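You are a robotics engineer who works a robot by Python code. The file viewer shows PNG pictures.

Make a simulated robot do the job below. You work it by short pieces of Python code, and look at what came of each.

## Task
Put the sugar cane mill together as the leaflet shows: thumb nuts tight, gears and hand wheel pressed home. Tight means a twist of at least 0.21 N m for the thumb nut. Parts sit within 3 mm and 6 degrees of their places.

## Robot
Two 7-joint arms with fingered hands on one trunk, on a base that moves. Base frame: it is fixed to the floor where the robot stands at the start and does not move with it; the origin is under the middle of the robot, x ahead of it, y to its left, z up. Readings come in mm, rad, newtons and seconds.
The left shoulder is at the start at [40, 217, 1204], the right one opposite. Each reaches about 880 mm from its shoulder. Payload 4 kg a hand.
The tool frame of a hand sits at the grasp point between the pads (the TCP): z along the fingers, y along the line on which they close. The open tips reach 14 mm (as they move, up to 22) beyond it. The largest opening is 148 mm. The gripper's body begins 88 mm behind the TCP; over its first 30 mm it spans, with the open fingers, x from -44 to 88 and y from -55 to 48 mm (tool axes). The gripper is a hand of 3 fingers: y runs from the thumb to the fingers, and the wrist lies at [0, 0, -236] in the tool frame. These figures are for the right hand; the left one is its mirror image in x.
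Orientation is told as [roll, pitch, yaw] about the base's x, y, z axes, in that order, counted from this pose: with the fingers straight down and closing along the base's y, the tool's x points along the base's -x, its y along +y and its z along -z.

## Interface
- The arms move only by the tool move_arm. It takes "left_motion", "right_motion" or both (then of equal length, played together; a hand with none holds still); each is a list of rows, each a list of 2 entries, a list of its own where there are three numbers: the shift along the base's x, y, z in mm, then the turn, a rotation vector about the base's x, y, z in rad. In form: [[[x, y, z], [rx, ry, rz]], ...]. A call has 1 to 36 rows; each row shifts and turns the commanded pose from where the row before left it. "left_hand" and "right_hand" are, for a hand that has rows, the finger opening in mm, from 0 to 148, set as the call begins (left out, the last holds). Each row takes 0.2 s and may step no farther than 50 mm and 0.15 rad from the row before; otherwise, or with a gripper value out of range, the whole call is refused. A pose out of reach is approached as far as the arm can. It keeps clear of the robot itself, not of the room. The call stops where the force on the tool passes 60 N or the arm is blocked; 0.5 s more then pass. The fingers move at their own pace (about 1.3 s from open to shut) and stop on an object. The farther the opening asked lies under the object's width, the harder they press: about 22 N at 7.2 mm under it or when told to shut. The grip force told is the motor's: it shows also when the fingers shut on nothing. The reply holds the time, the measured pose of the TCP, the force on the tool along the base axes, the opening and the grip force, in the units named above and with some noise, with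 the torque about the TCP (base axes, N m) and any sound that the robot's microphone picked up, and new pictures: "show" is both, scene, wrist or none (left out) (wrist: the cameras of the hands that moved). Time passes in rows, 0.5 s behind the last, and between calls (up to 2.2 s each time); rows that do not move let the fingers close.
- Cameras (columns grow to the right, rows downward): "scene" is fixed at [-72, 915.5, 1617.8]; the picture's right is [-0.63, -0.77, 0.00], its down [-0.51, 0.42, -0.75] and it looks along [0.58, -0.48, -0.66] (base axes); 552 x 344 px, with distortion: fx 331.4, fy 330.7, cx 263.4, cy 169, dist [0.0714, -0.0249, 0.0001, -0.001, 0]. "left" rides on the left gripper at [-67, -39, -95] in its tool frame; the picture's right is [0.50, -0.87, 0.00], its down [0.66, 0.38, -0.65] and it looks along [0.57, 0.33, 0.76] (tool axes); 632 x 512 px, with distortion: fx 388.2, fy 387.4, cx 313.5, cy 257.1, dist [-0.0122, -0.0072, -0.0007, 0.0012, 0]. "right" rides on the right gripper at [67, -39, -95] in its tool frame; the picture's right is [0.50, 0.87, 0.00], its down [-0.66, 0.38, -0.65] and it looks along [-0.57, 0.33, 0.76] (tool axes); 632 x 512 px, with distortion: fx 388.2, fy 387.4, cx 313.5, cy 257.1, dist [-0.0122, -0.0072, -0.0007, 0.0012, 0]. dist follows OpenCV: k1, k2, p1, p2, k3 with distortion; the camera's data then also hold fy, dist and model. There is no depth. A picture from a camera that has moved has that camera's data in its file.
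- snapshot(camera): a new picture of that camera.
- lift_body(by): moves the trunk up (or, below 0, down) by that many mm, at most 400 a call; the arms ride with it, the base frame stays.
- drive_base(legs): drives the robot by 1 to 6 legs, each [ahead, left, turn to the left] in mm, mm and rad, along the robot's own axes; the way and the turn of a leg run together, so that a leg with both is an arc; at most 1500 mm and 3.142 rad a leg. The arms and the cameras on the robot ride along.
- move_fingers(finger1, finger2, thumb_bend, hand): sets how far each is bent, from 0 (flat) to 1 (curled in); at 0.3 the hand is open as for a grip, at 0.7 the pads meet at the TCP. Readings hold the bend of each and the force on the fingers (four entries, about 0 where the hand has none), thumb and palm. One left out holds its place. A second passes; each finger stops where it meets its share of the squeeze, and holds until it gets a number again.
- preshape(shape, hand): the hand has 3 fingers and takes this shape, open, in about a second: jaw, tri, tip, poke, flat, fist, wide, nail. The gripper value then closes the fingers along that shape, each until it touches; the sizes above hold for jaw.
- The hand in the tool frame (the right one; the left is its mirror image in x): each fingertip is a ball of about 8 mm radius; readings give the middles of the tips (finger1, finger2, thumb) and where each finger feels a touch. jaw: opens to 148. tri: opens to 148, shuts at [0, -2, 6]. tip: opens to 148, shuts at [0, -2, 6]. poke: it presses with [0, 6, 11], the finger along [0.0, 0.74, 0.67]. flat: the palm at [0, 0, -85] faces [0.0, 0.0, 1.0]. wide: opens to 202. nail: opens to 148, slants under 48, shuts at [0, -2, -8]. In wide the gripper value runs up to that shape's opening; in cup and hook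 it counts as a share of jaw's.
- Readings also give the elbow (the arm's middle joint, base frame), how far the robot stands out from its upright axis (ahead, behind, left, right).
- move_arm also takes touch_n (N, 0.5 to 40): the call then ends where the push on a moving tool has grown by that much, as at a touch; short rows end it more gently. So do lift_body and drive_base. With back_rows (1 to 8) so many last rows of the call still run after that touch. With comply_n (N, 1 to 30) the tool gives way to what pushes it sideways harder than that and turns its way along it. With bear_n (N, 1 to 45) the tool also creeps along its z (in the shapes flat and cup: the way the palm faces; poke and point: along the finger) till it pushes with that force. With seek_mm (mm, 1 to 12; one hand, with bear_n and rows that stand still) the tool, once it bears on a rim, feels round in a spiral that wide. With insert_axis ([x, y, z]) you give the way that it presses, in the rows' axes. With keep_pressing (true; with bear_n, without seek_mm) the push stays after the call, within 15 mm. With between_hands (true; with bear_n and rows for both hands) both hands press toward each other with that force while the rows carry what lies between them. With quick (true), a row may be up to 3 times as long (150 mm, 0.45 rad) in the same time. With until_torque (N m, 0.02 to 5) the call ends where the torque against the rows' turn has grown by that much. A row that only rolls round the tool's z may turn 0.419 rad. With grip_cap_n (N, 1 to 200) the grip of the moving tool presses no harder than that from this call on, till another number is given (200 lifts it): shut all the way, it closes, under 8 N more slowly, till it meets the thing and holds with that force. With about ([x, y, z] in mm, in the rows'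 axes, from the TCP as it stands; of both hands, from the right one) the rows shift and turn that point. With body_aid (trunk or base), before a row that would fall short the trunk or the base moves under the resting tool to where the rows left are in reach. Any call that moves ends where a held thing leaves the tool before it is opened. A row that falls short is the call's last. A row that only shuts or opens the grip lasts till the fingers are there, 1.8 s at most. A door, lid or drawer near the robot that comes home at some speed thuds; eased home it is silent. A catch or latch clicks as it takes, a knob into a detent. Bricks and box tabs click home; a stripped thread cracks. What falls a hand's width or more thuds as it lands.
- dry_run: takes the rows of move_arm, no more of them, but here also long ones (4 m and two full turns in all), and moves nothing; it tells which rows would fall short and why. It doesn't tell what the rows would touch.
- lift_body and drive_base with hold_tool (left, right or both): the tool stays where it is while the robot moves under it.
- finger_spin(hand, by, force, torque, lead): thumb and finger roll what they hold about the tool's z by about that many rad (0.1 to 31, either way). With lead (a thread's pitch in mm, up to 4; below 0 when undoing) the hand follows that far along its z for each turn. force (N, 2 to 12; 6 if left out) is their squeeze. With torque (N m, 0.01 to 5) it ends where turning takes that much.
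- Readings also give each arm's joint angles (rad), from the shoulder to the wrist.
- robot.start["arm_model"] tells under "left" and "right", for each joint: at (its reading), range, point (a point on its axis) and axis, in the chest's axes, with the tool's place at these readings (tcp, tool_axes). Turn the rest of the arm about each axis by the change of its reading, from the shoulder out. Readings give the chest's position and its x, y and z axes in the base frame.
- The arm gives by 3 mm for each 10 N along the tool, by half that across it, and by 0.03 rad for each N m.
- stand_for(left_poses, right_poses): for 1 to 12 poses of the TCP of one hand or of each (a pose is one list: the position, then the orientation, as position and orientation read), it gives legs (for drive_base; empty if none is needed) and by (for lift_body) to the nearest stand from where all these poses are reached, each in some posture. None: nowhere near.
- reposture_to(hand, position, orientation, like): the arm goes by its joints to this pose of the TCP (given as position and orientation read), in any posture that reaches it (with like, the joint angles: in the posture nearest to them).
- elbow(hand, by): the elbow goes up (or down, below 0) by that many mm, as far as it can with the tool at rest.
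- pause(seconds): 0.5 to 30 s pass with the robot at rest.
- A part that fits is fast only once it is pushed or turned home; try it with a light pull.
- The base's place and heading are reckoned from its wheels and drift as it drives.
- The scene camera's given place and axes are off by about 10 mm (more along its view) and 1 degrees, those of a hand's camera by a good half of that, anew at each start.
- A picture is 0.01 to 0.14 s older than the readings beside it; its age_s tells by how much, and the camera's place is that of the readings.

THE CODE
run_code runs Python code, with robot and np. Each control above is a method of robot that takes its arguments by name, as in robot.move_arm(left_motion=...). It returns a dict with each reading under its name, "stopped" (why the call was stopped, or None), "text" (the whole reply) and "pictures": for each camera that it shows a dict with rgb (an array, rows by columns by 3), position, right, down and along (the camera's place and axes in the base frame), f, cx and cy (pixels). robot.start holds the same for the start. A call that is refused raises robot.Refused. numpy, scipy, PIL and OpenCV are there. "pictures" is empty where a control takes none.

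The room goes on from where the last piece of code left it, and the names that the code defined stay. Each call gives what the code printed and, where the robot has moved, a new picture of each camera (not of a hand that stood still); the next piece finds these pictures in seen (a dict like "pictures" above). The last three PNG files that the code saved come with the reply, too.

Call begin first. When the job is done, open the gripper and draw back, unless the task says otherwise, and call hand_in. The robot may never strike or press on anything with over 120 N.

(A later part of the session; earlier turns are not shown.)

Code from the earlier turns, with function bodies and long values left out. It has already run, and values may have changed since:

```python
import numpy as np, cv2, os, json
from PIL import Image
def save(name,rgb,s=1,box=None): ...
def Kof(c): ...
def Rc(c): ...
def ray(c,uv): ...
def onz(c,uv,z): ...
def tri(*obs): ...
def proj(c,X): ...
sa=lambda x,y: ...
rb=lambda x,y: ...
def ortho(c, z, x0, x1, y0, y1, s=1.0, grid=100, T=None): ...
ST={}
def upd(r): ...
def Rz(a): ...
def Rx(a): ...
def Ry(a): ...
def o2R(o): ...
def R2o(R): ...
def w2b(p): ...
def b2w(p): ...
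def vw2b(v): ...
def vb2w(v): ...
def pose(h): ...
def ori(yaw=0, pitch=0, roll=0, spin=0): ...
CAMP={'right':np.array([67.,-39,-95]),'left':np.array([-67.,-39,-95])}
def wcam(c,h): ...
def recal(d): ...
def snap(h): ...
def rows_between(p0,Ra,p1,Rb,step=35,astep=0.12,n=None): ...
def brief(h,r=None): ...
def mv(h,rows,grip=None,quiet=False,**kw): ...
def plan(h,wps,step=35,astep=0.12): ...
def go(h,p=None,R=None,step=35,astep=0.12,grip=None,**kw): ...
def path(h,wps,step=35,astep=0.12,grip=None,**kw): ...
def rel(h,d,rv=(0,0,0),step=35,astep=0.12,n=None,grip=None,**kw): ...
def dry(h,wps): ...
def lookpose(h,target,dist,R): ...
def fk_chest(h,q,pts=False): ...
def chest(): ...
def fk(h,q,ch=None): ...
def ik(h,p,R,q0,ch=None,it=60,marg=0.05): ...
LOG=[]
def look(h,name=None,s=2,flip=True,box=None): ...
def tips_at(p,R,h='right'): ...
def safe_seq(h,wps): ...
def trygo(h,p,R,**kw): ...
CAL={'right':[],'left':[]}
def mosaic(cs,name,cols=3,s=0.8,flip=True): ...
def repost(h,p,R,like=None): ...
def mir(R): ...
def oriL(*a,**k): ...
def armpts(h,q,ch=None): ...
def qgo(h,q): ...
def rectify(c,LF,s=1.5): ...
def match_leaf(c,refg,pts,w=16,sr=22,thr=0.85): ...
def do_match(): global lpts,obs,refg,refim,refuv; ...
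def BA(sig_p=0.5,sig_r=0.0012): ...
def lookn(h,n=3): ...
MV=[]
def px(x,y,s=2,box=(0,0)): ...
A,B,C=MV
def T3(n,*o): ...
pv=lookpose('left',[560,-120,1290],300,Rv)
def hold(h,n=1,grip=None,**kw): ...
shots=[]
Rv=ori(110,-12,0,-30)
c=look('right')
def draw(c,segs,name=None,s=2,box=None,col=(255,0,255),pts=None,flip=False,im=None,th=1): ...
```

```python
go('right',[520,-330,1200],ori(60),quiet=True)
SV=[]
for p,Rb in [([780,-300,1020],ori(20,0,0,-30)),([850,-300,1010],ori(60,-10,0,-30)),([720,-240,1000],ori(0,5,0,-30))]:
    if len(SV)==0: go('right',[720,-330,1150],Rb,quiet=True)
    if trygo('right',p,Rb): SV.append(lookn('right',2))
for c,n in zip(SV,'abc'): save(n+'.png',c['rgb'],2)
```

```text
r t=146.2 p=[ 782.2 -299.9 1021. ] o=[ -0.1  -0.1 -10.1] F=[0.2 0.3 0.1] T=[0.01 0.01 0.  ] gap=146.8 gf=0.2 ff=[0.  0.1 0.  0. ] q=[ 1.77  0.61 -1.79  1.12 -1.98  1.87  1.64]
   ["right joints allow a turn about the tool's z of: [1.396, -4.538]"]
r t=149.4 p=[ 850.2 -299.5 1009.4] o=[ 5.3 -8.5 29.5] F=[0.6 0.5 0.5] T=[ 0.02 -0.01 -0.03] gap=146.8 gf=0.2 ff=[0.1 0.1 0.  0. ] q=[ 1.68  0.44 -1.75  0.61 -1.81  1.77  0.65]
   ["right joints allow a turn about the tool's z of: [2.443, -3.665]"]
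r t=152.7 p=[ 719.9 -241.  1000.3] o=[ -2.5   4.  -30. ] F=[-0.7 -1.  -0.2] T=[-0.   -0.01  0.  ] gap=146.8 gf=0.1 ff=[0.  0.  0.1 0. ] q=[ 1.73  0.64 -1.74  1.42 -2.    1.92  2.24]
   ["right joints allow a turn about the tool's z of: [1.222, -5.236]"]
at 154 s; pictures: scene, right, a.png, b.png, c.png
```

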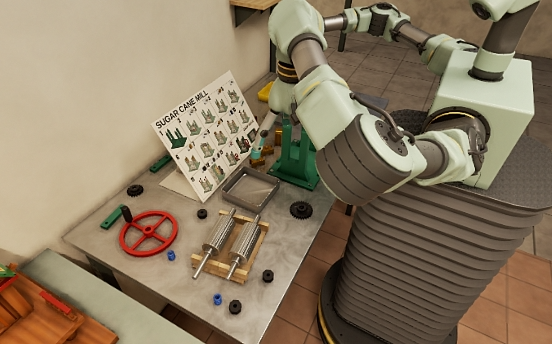

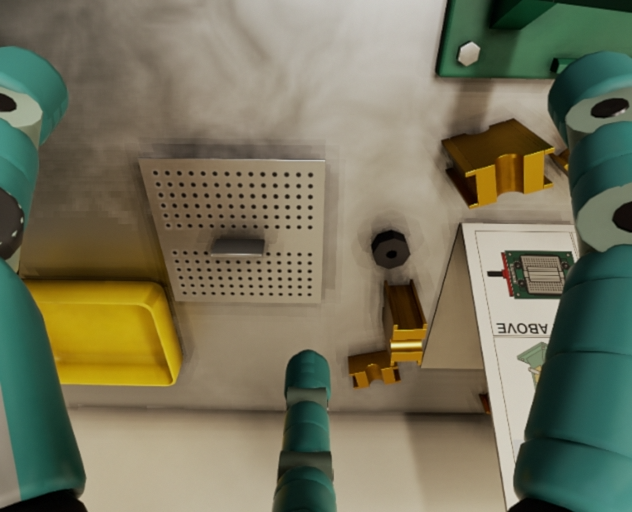

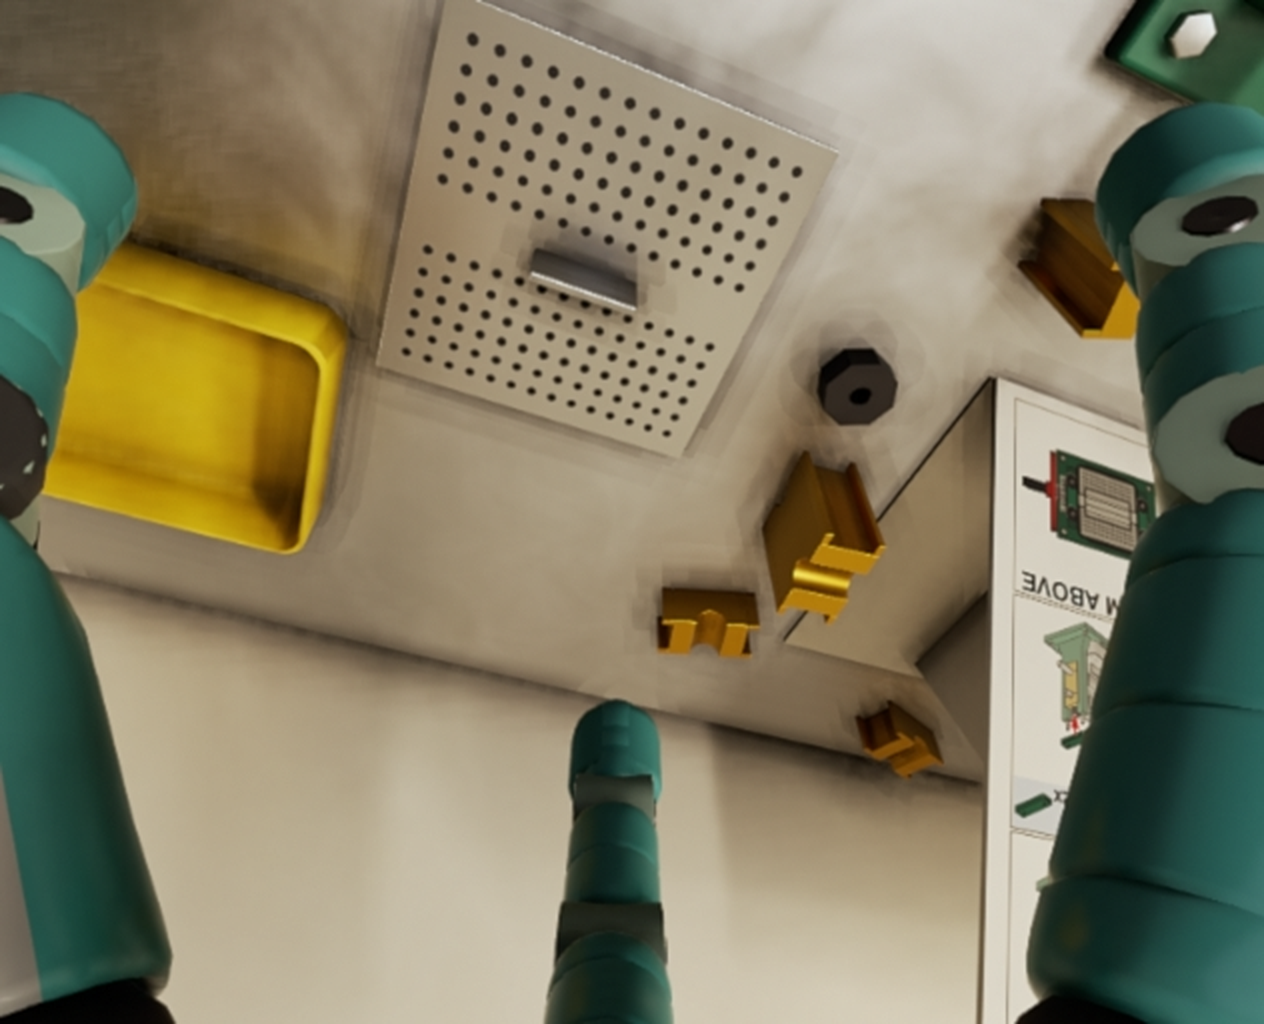

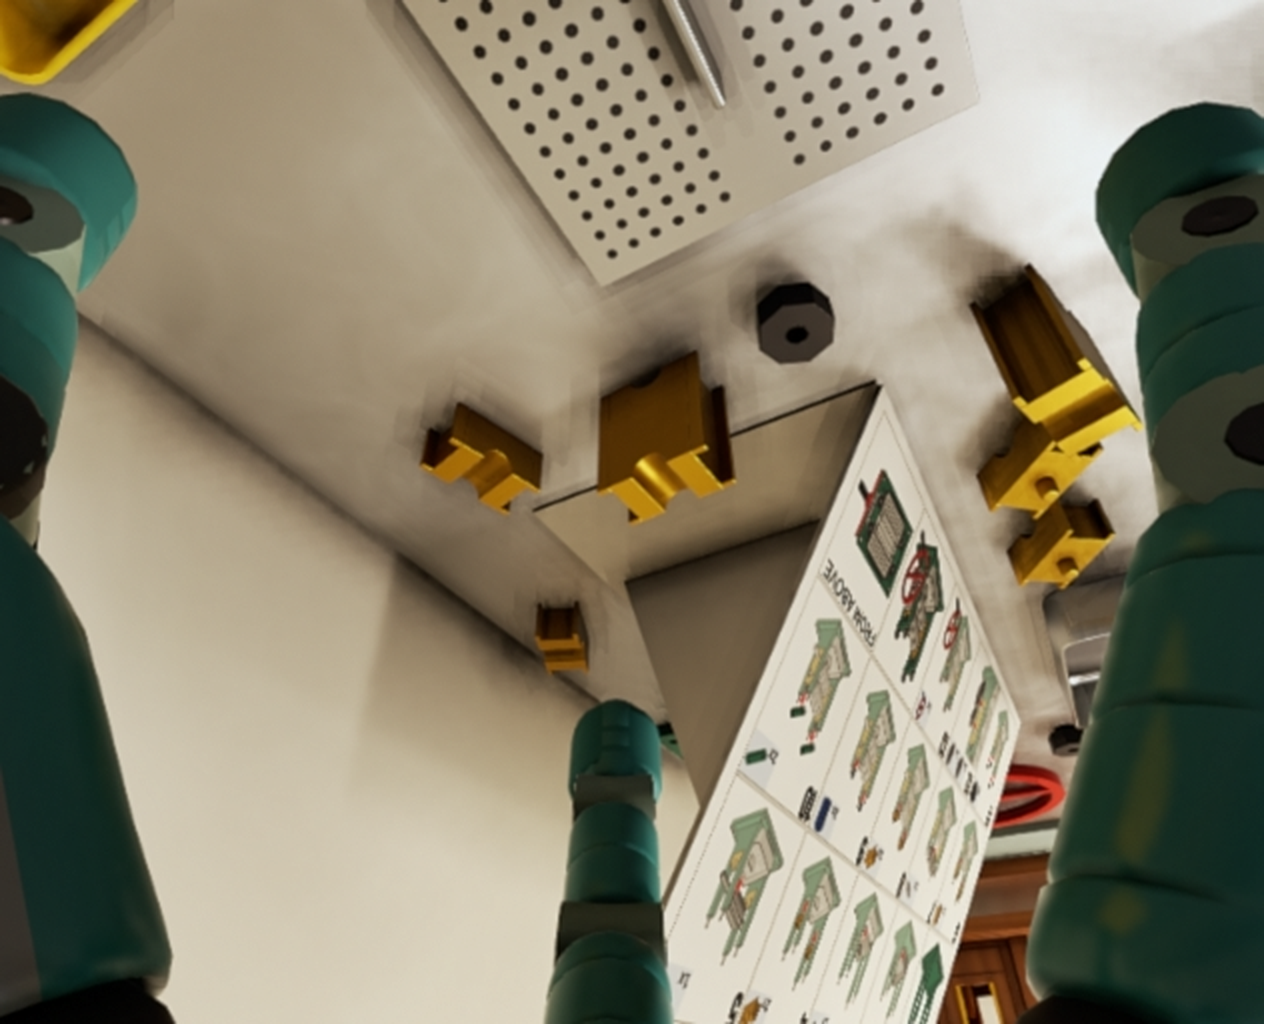

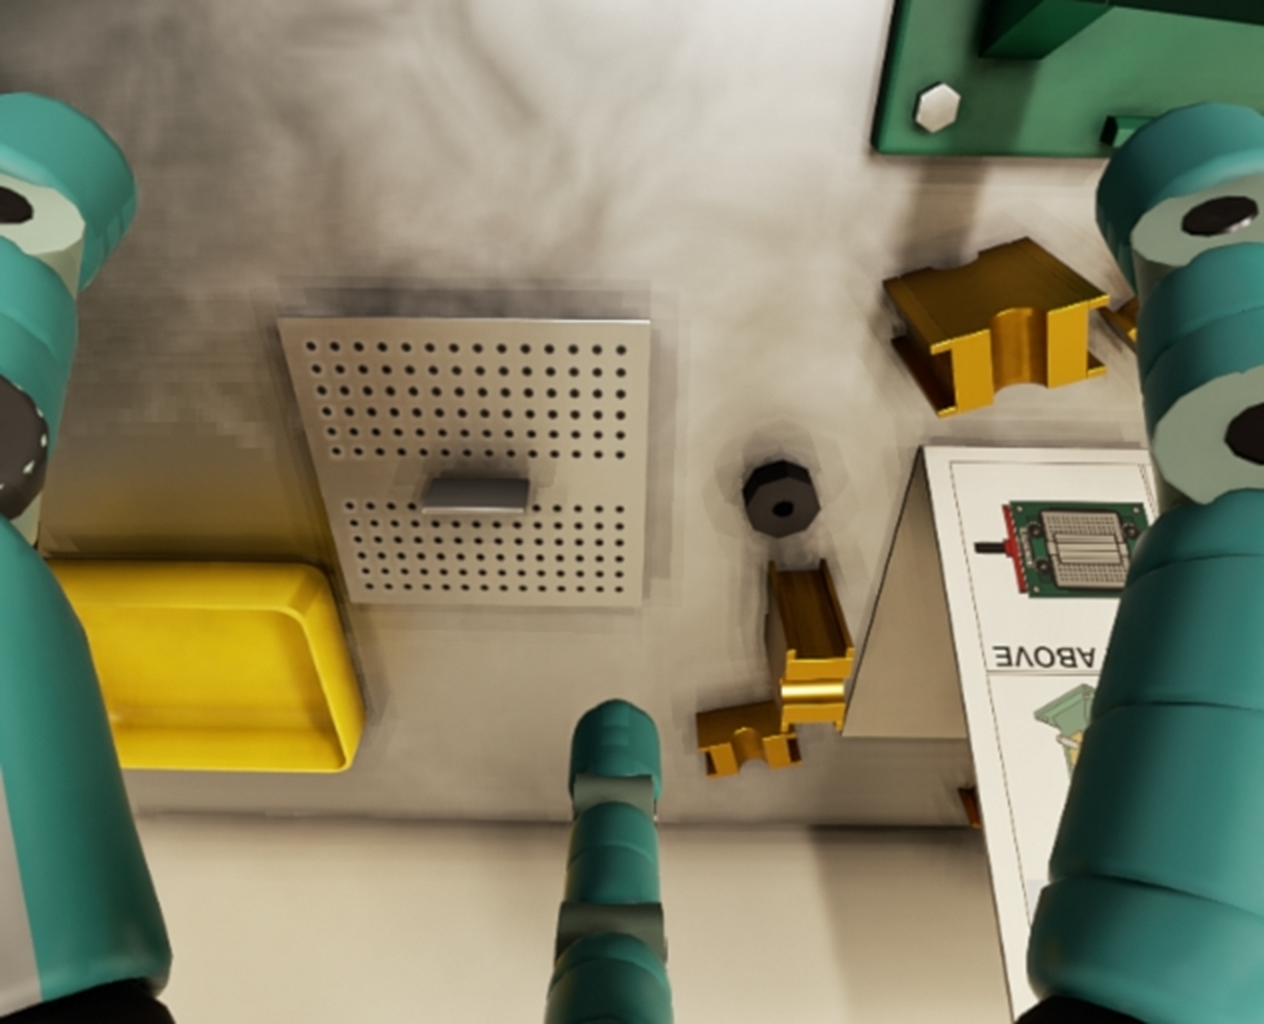

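```python
A,B,C=SV
T3('strainer FL',(A,(836,152)),(B,(976,101)),(C,(649,323)))
T3('strainer BL',(A,(681,456)),(B,(603,286)),(C,(640,606)))
T3('strainer BR',(A,(377,364)),(C,(352,601)))
T3('strainer FR',(A,(470,-3)),(C,(280,319)))
T3('hole FL',(A,(796,172)),(B,(937,89)),(C,(621,350)))
T3('hole BL',(A,(667,433)),(B,(612,254)),(C,(619,588)))
T3('tab L',(A,(635,308)),(B,(722,105)),(C,(527,511)))
T3('tab R',(A,(530,276)),(C,(422,511)))
T3('nut',(A,(860,396)),(B,(796,334)),(C,(784,508)))
T3('leaf BR',(A,(996,379)),(B,(883,387)),(C,(923,448)))
T3('stand rear',(A,(785,641)),(B,(535,512)),(C,(843,736)))
T3('prop foot',(A,(916,666)),(B,(625,582)))
T3('low1 FR',(A,(663,621)),(B,(423,465)),(C,(699,748)))
T3('low1 BL',(A,(750,656)),(B,(505,513)),(C,(801,761)))
T3('low1 FL',(A,(760,626)),(B,(541,487)),(C,(796,733)))
T3('low2 c',(A,(908,748)),(B,(566,653)))
T3('mid2 FR',(A,(830,535)),(B,(709,445)),(C,(786,652)))
T3('mid2 FL',(A,(885,546)),(B,(735,481)),(C,(852,650)))
T3('mid2 BL',(A,(831,622)),(B,(630,521)),(C,(839,729)))
T3('mid2 BR',(A,(780,611)),(B,(597,489)),(C,(783,728)))
T3('mid2 footFR',(A,(806,452)),(B,(696,352)),(C,(773,562)))
T3('mid1 FR',(B,(1087,359)),(C,(931,347)))
T3('mid1 BR',(B,(1013,401)),(C,(939,414)))
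T3('mid1 FL',(B,(1141,426)),(C,(1108,297)))
T3('mid1 foot',(B,(1031,265)),(C,(884,281)))
for uv in [(150,816),(950,828)]: print('wall',onz(C,px(*uv),819))
print('wall',onz(B,px(80,314),819),onz(B,px(540,665),819))
print('prop',onz(B,px(815,521),822))
print('yellow',onz(C,px(350,770),850),onz(C,px(300,607),850))
save('a.png',ortho(B,845,900,1150,-250,100,3,50))
```

```text
strainer FL [ 762.2 -230.5  840.8] [0.7 0.5 0.3]
strainer BL [ 897.  -230.1  842.3] [1.  0.8 0.4]
strainer BR [ 897.1 -362.   841.9] [0.1 0.1]
strainer FR [ 758.7 -355.   853. ] [1.4 1.4]
hole FL [ 772.3 -240.3  841.7] [0.5 0.3 0.3]
hole BL [ 887.8 -239.8  841.2] [0.5 0.8 0.3]
tab L [ 829.8 -276.3  861. ] [1.1 0.2 1.1]
tab R [ 829.4 -315.3  863.9] [0. 0.]
nut [ 842.3 -171.9  840.7] [0.7 0.5 0.2]
leaf BR [ 820.  -115.6  828.7] [0.9 1.1 0.4]
stand rear [1010.6 -114.   824.7] [1.2 0.7 0.6]
prop foot [999.8 -33.2 827.3] [0.4 0.4]
low1 FR [1013.8 -191.9  837.6] [ 6.4 11.2  5.5]
low1 BL [1008.4 -140.7  844.3] [0.8 1.3 0.5]
low1 FL [ 981.7 -148.1  845.7] [0.3 0.2 0.5]
low2 c [1062.8    0.2  840.8] [2.7 2.7]
mid2 FR [ 883.4 -172.   883.4] [0.  0.2 0.3]
mid2 FL [ 883.8 -144.9  880.7] [0.9 0.5 0.4]
mid2 BL [ 935.6 -140.5  879. ] [1.1 0.5 0.7]
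mid2 BR [ 938.1 -165.   877.4] [0.7 0.4 0.3]
mid2 footFR [ 887.3 -168.3  821.3] [0.8 0.4 0.5]
mid1 FR [ 751.6 -145.4  882.1] [0.2 0.2]
mid1 BR [ 776.5 -135.5  879.9] [0.9 0.9]
mid1 FL [735.8 -95.9 879.5] [0.1 0.1]
mid1 foot [ 752.  -144.2  823.4] [0.2 0.2]
wall [1111.401 -543.597  819.   ]
wall [1111.191  -25.     819.   ]
wall [1109.126 -315.295  819.   ] [1115.905   43.273  819.   ]
prop [880.846 -26.713 822.   ]
yellow [1013.478 -383.984  850.   ] [ 893.779 -382.278  850.   ]
at 154 s; pictures: a.png
```

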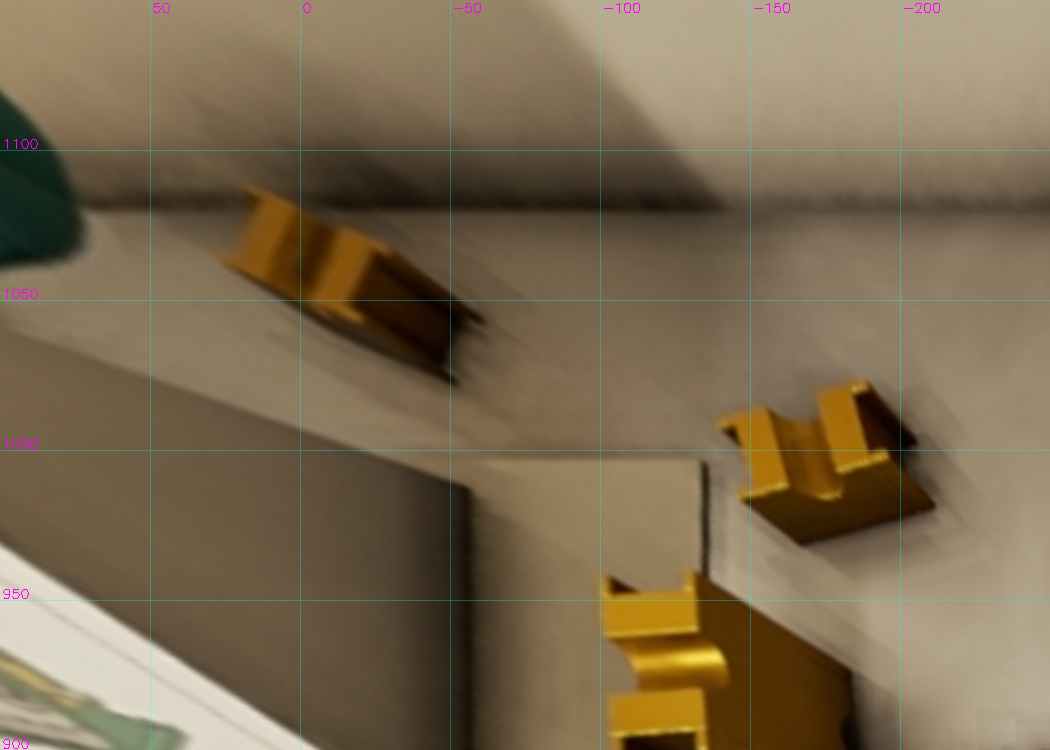

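```python
go('right',[600,-330,1150],ori(30),quiet=True)
SL=[]
for p,Rb in [([540,380,1040],oriL(0,15,0,-30)),([780,420,1010],oriL(0,0,0,-30)),([850,400,1020],oriL(35,-10,0,-30))]:
    if trygo('left',p,Rb): SL.append(lookn('left',2))
for c,n in zip(SL,'abc'): save(n+'.png',c['rgb'],2)
```

```text
l t=158.4 p=[ 539.7  381.8 1039.6] o=[  -7.7  -12.8 -149.3] F=[ 0.4  0.2 -0.1] T=[ 0.01 -0.    0.01] gap=147.8 gf=0.1 ff=[0.  0.1 0.  0.1] q=[ 2.16  1.14 -2.13  1.92 -1.89  2.06  2.1 ]
   ["left joints allow a turn about the tool's z of: [5.061, -0.873]"]
l t=161.6 p=[ 779.9  419.  1013.2] o=[   0.    -0.1 -150.1] F=[ 0.2  0.5 -1. ] T=[ 0.02 -0.01  0.01] gap=147.8 gf=0.1 ff=[0.  0.1 0.1 0. ] q=[ 1.85  0.72 -2.05  0.93 -1.78  1.77  1.7 ]
   ["left joints allow a turn about the tool's z of: [4.538, -1.396]"]
l t=164.5 p=[ 851.6  399.4 1019.3] o=[  5.6   8.5 175.5] F=[ 0.4 -0.5 -0.7] T=[-0.01  0.01  0.02] gap=147.8 gf=0.1 ff=[0. 0. 0. 0.] q=[ 1.73  0.51 -1.95  0.42 -1.65  1.74  0.84]
   ["left joints allow a turn about the tool's z of: [3.84, -2.094]"]
at 165 s; pictures: scene, right, left, a.png, b.png, c.png
```

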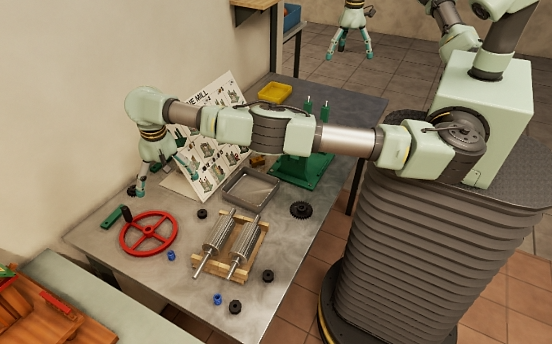

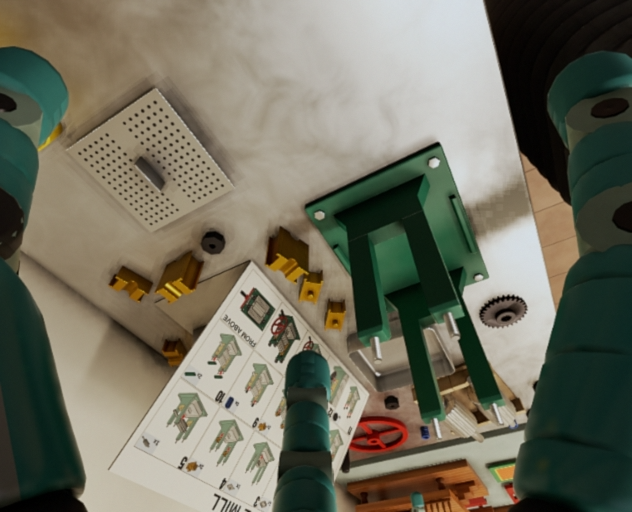

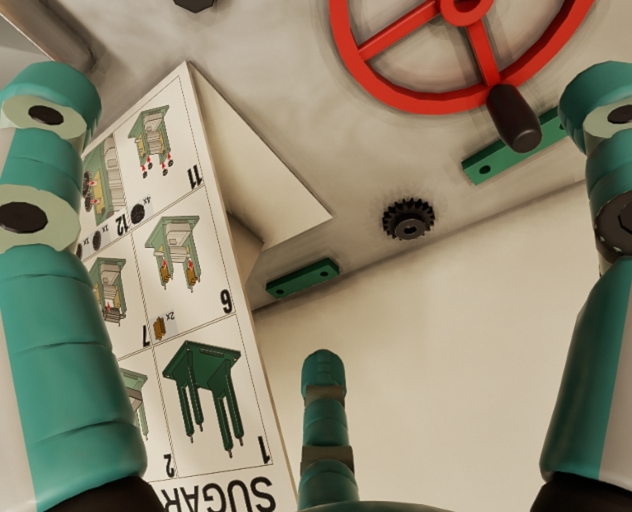

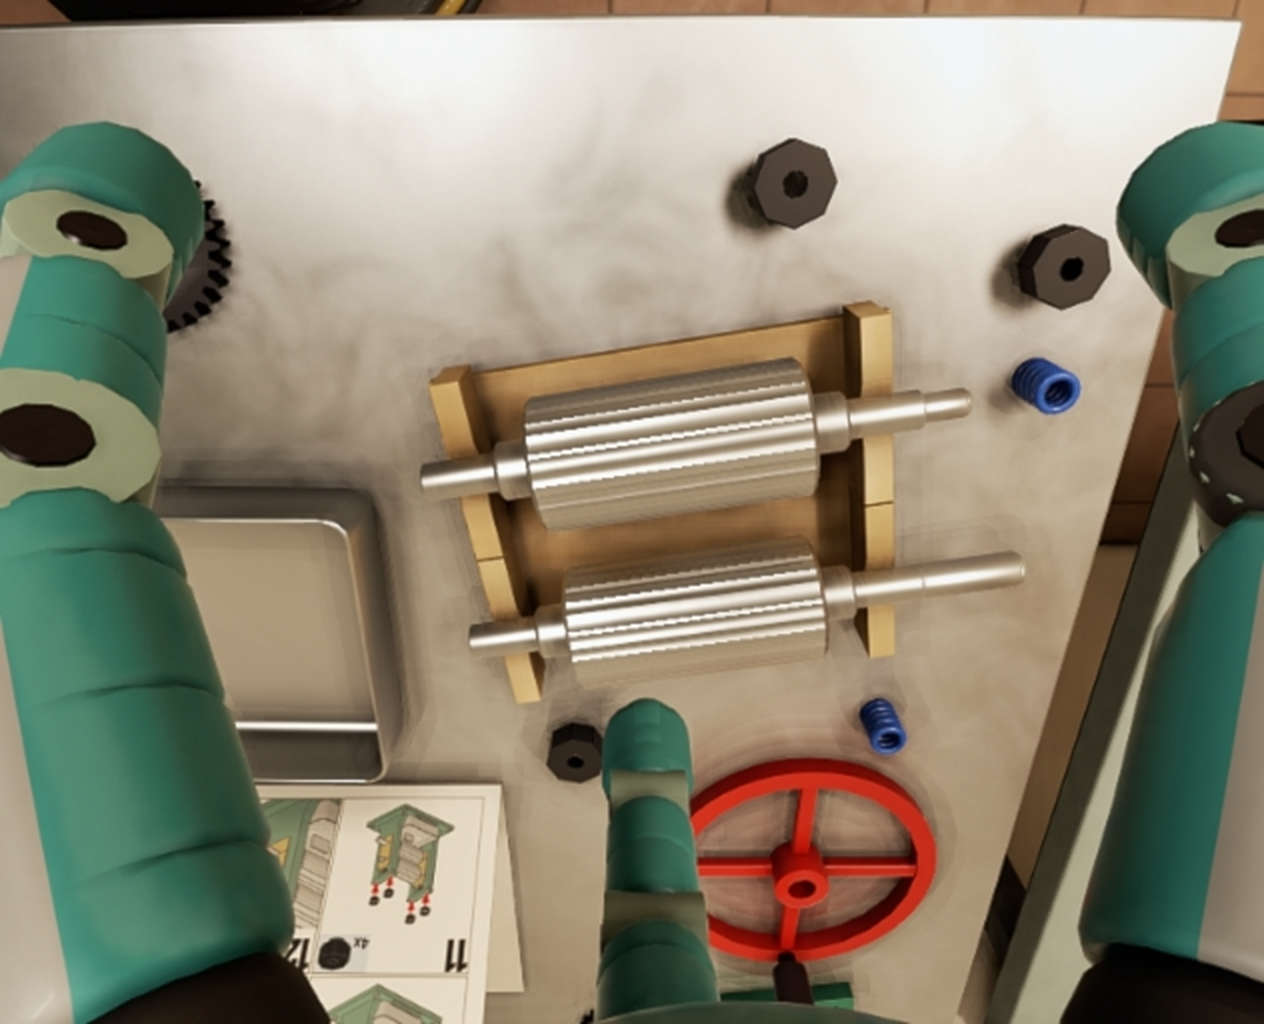

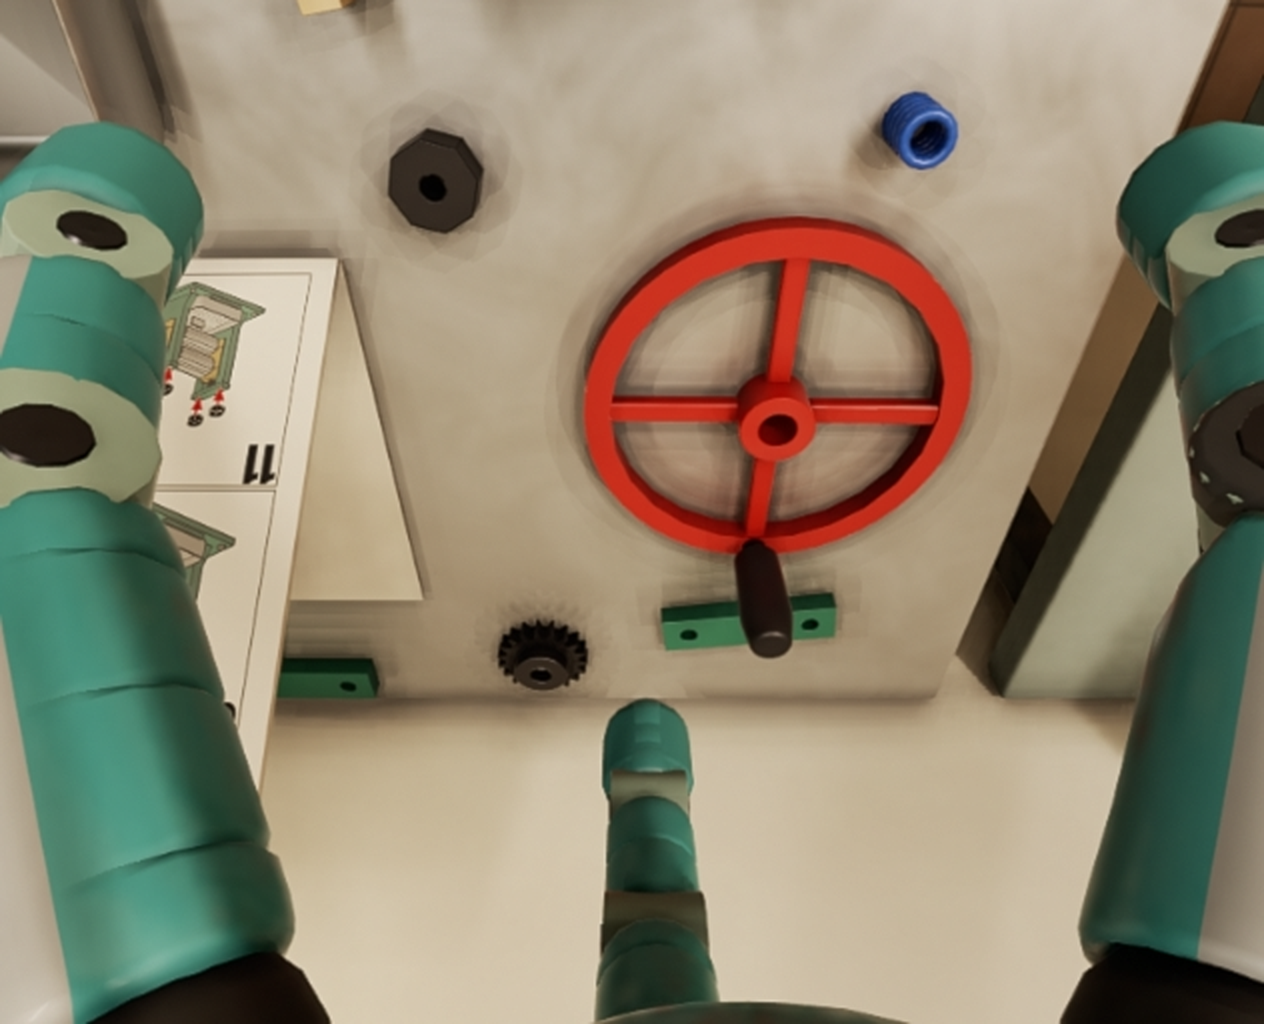

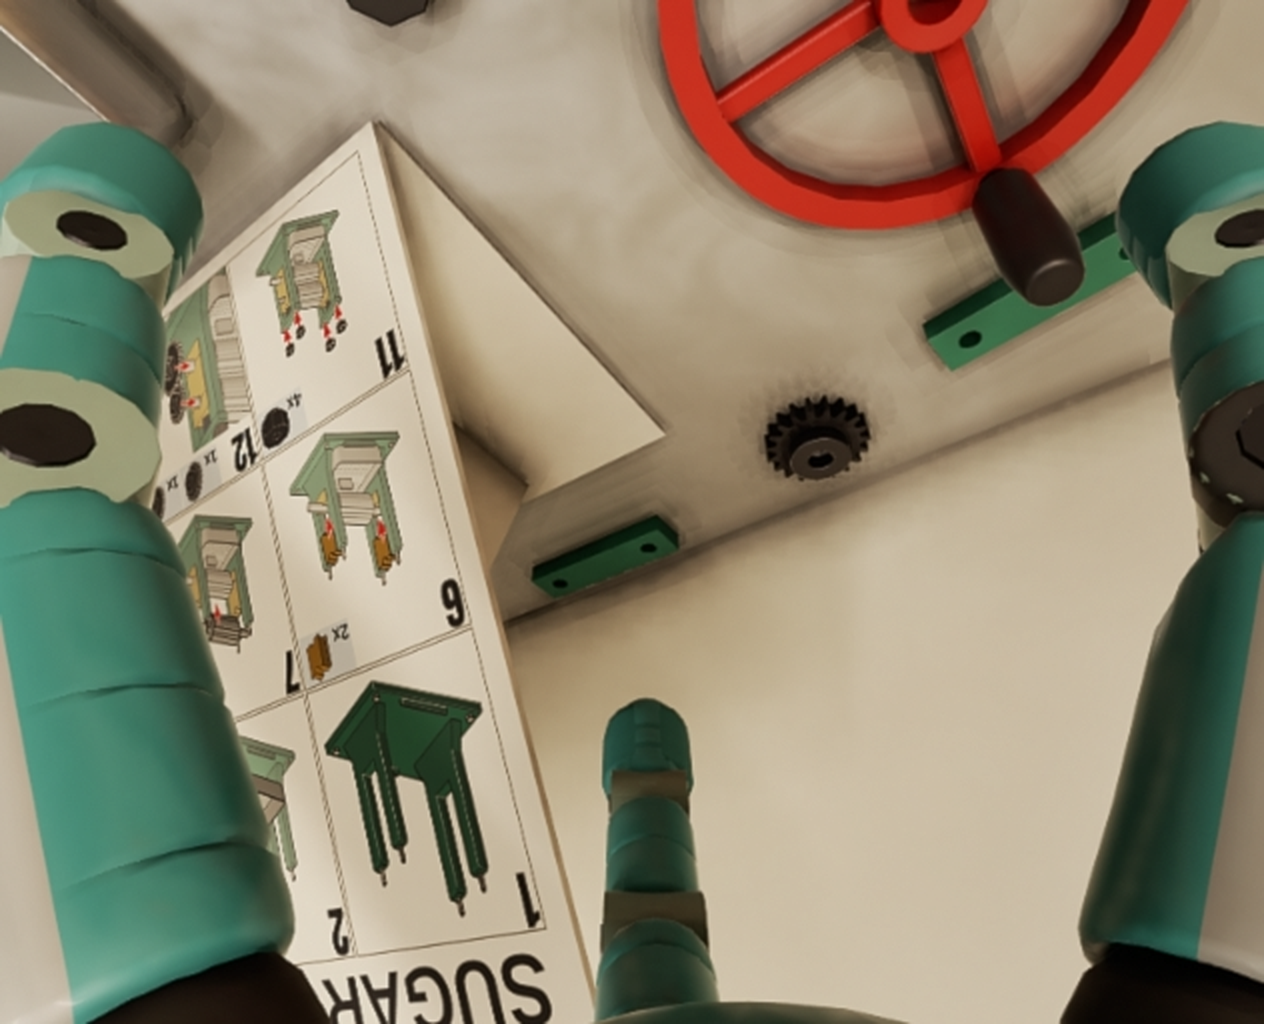

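```python
A,B,C=SL
T3('nut3',(A,(575,761)),(B,(432,187)))
T3('spring2',(A,(888,740)),(B,(928,137)))
T3('hub',(A,(801,887)),(B,(777,429)),(C,(936,3)))
T3('handle',(B,(771,644)),(C,(1054,281)))
T3('sgear',(B,(540,675)),(C,(819,460)))
T3('bar1 h1',(B,(688,635)),(C,(969,339)))
T3('bar1 h2',(B,(810,625)),(C,(1128,252)))
T3('bar2 h1',(B,(348,686)),(C,(649,548)))
print('bar2 h2',onz(C,px(560,583),829))
T3('leafBL',(A,(501,785)),(B,(336,259)),(C,(373,123)))
T3('standBL',(A,(524,992)),(B,(421,601)),(C,(665,436)))
print('prop',onz(C,px(527,485),824))
print('wall',onz(B,px(400,700),819),onz(B,px(935,697),819),'table corner',onz(A,px(1242,19),819),onz(A,px(300,18),819))
for n,uv in dict(nut1=(795,183),nut2=(1071,269),spring1=(1057,394)).items(): print(n,onz(A,px(*uv),839 if 'nut' in n else 846))
E=CAL['left'][4]
print([i for i,c in enumerate(LOG) if c is E])
save('a.png',ortho(A,850,480,800,230,580,3,50))
save('b.png',ortho(CAL['left'][6],855,600,850,50,300,4,50))
```

```text
nut3 [790.5 349.  839. ] [0.8 0.8]
spring2 [773.2 512.8 842.7] [0.7 0.7]
hub [891.2 479.1 837.9] [1.5 0.5 1.5]
handle [963.1 477.6 895.1] [0.2 0.2]
sgear [1053.   367.2  843. ] [0.2 0.2]
bar1 h1 [1027.6  448.9  835.1] [0.1 0.1]
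bar1 h2 [1016.7  512.2  837.9] [0.8 0.8]
bar2 h1 [1076.3  252.   833.9] [0.4 0.4]
bar2 h2 [1081.525  180.917  829.   ]
leafBL [821.3 304.9 826. ] [1.3 0.5 0.8]
standBL [1009.5  306.1  826.9] [1.6 0.9 0.8]
prop [1002.109  220.963  824.   ]
wall [1109.697  273.225  819.   ] [1105.41   608.672  819.   ] table corner [449.053 606.906 819.   ] [449.671 257.9   819.   ]
nut1 [505.82  440.878 839.   ]
nut2 [536.921 552.502 839.   ]
spring1 [585.735 555.007 846.   ]
[14]
at 165 s; pictures: a.png, b.png
```

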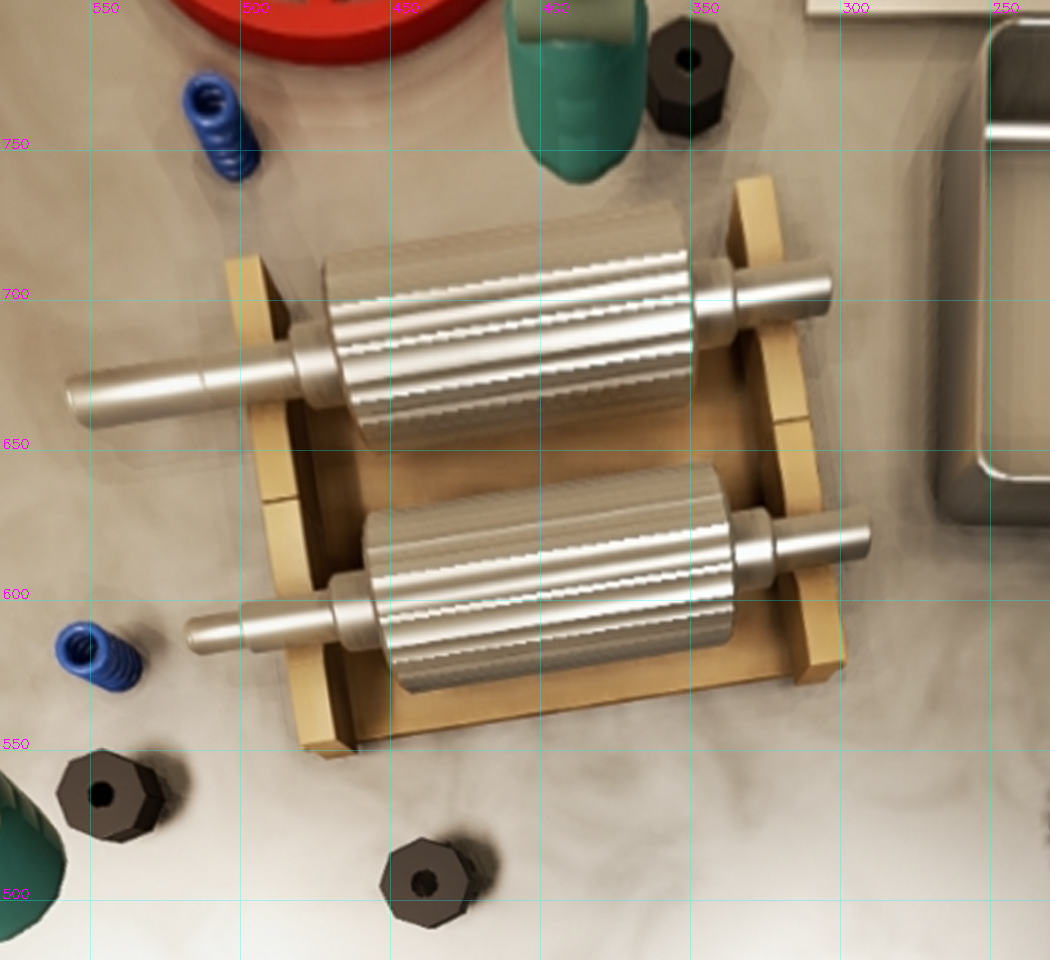

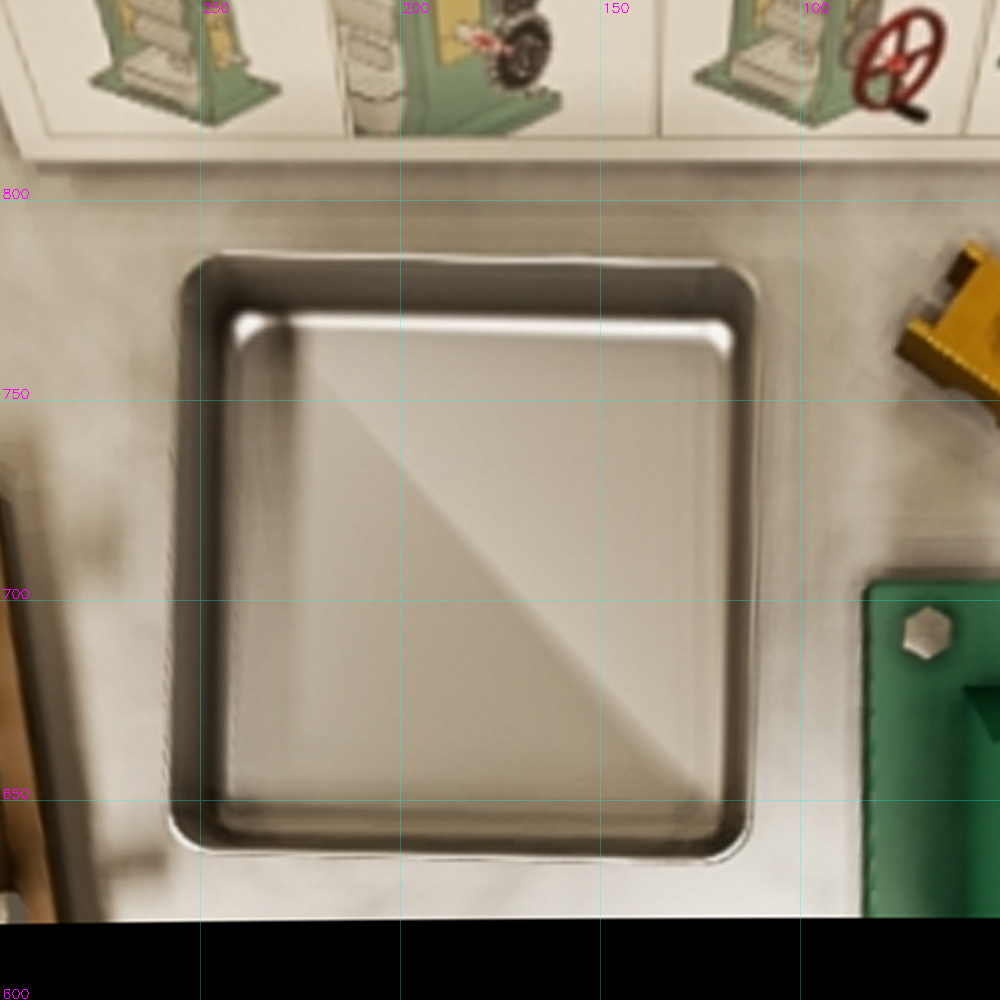

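```python
pH=np.array([560,-120,1250.]);RH=ori(0)
ims=[]
for k in (0,4):
    c=shots[k]
    segs=[]
    d1=np.array([0.866,0.5,0]);d2=np.array([-0.866,0.5,0])
    for d in (d1,d2):
        for r_ in (0,20,40,60,80): segs.append([pH+RH@(d*r_+[0,0,20]),pH+RH@(d*r_+[0,0,-100])])
        for z_ in (20,0,-20,-40,-60,-80,-100): segs.append([pH+RH@np.array([0,0,z_]),pH+RH@(d*80+[0,0,z_])])
    ims.append(draw(c,segs[:12],None,3.5,(200,170,420,460))[::-1,::-1])
Image.fromarray(np.hstack(ims)).save('a.png')
```

```text
at 165 s; pictures: a.png
```

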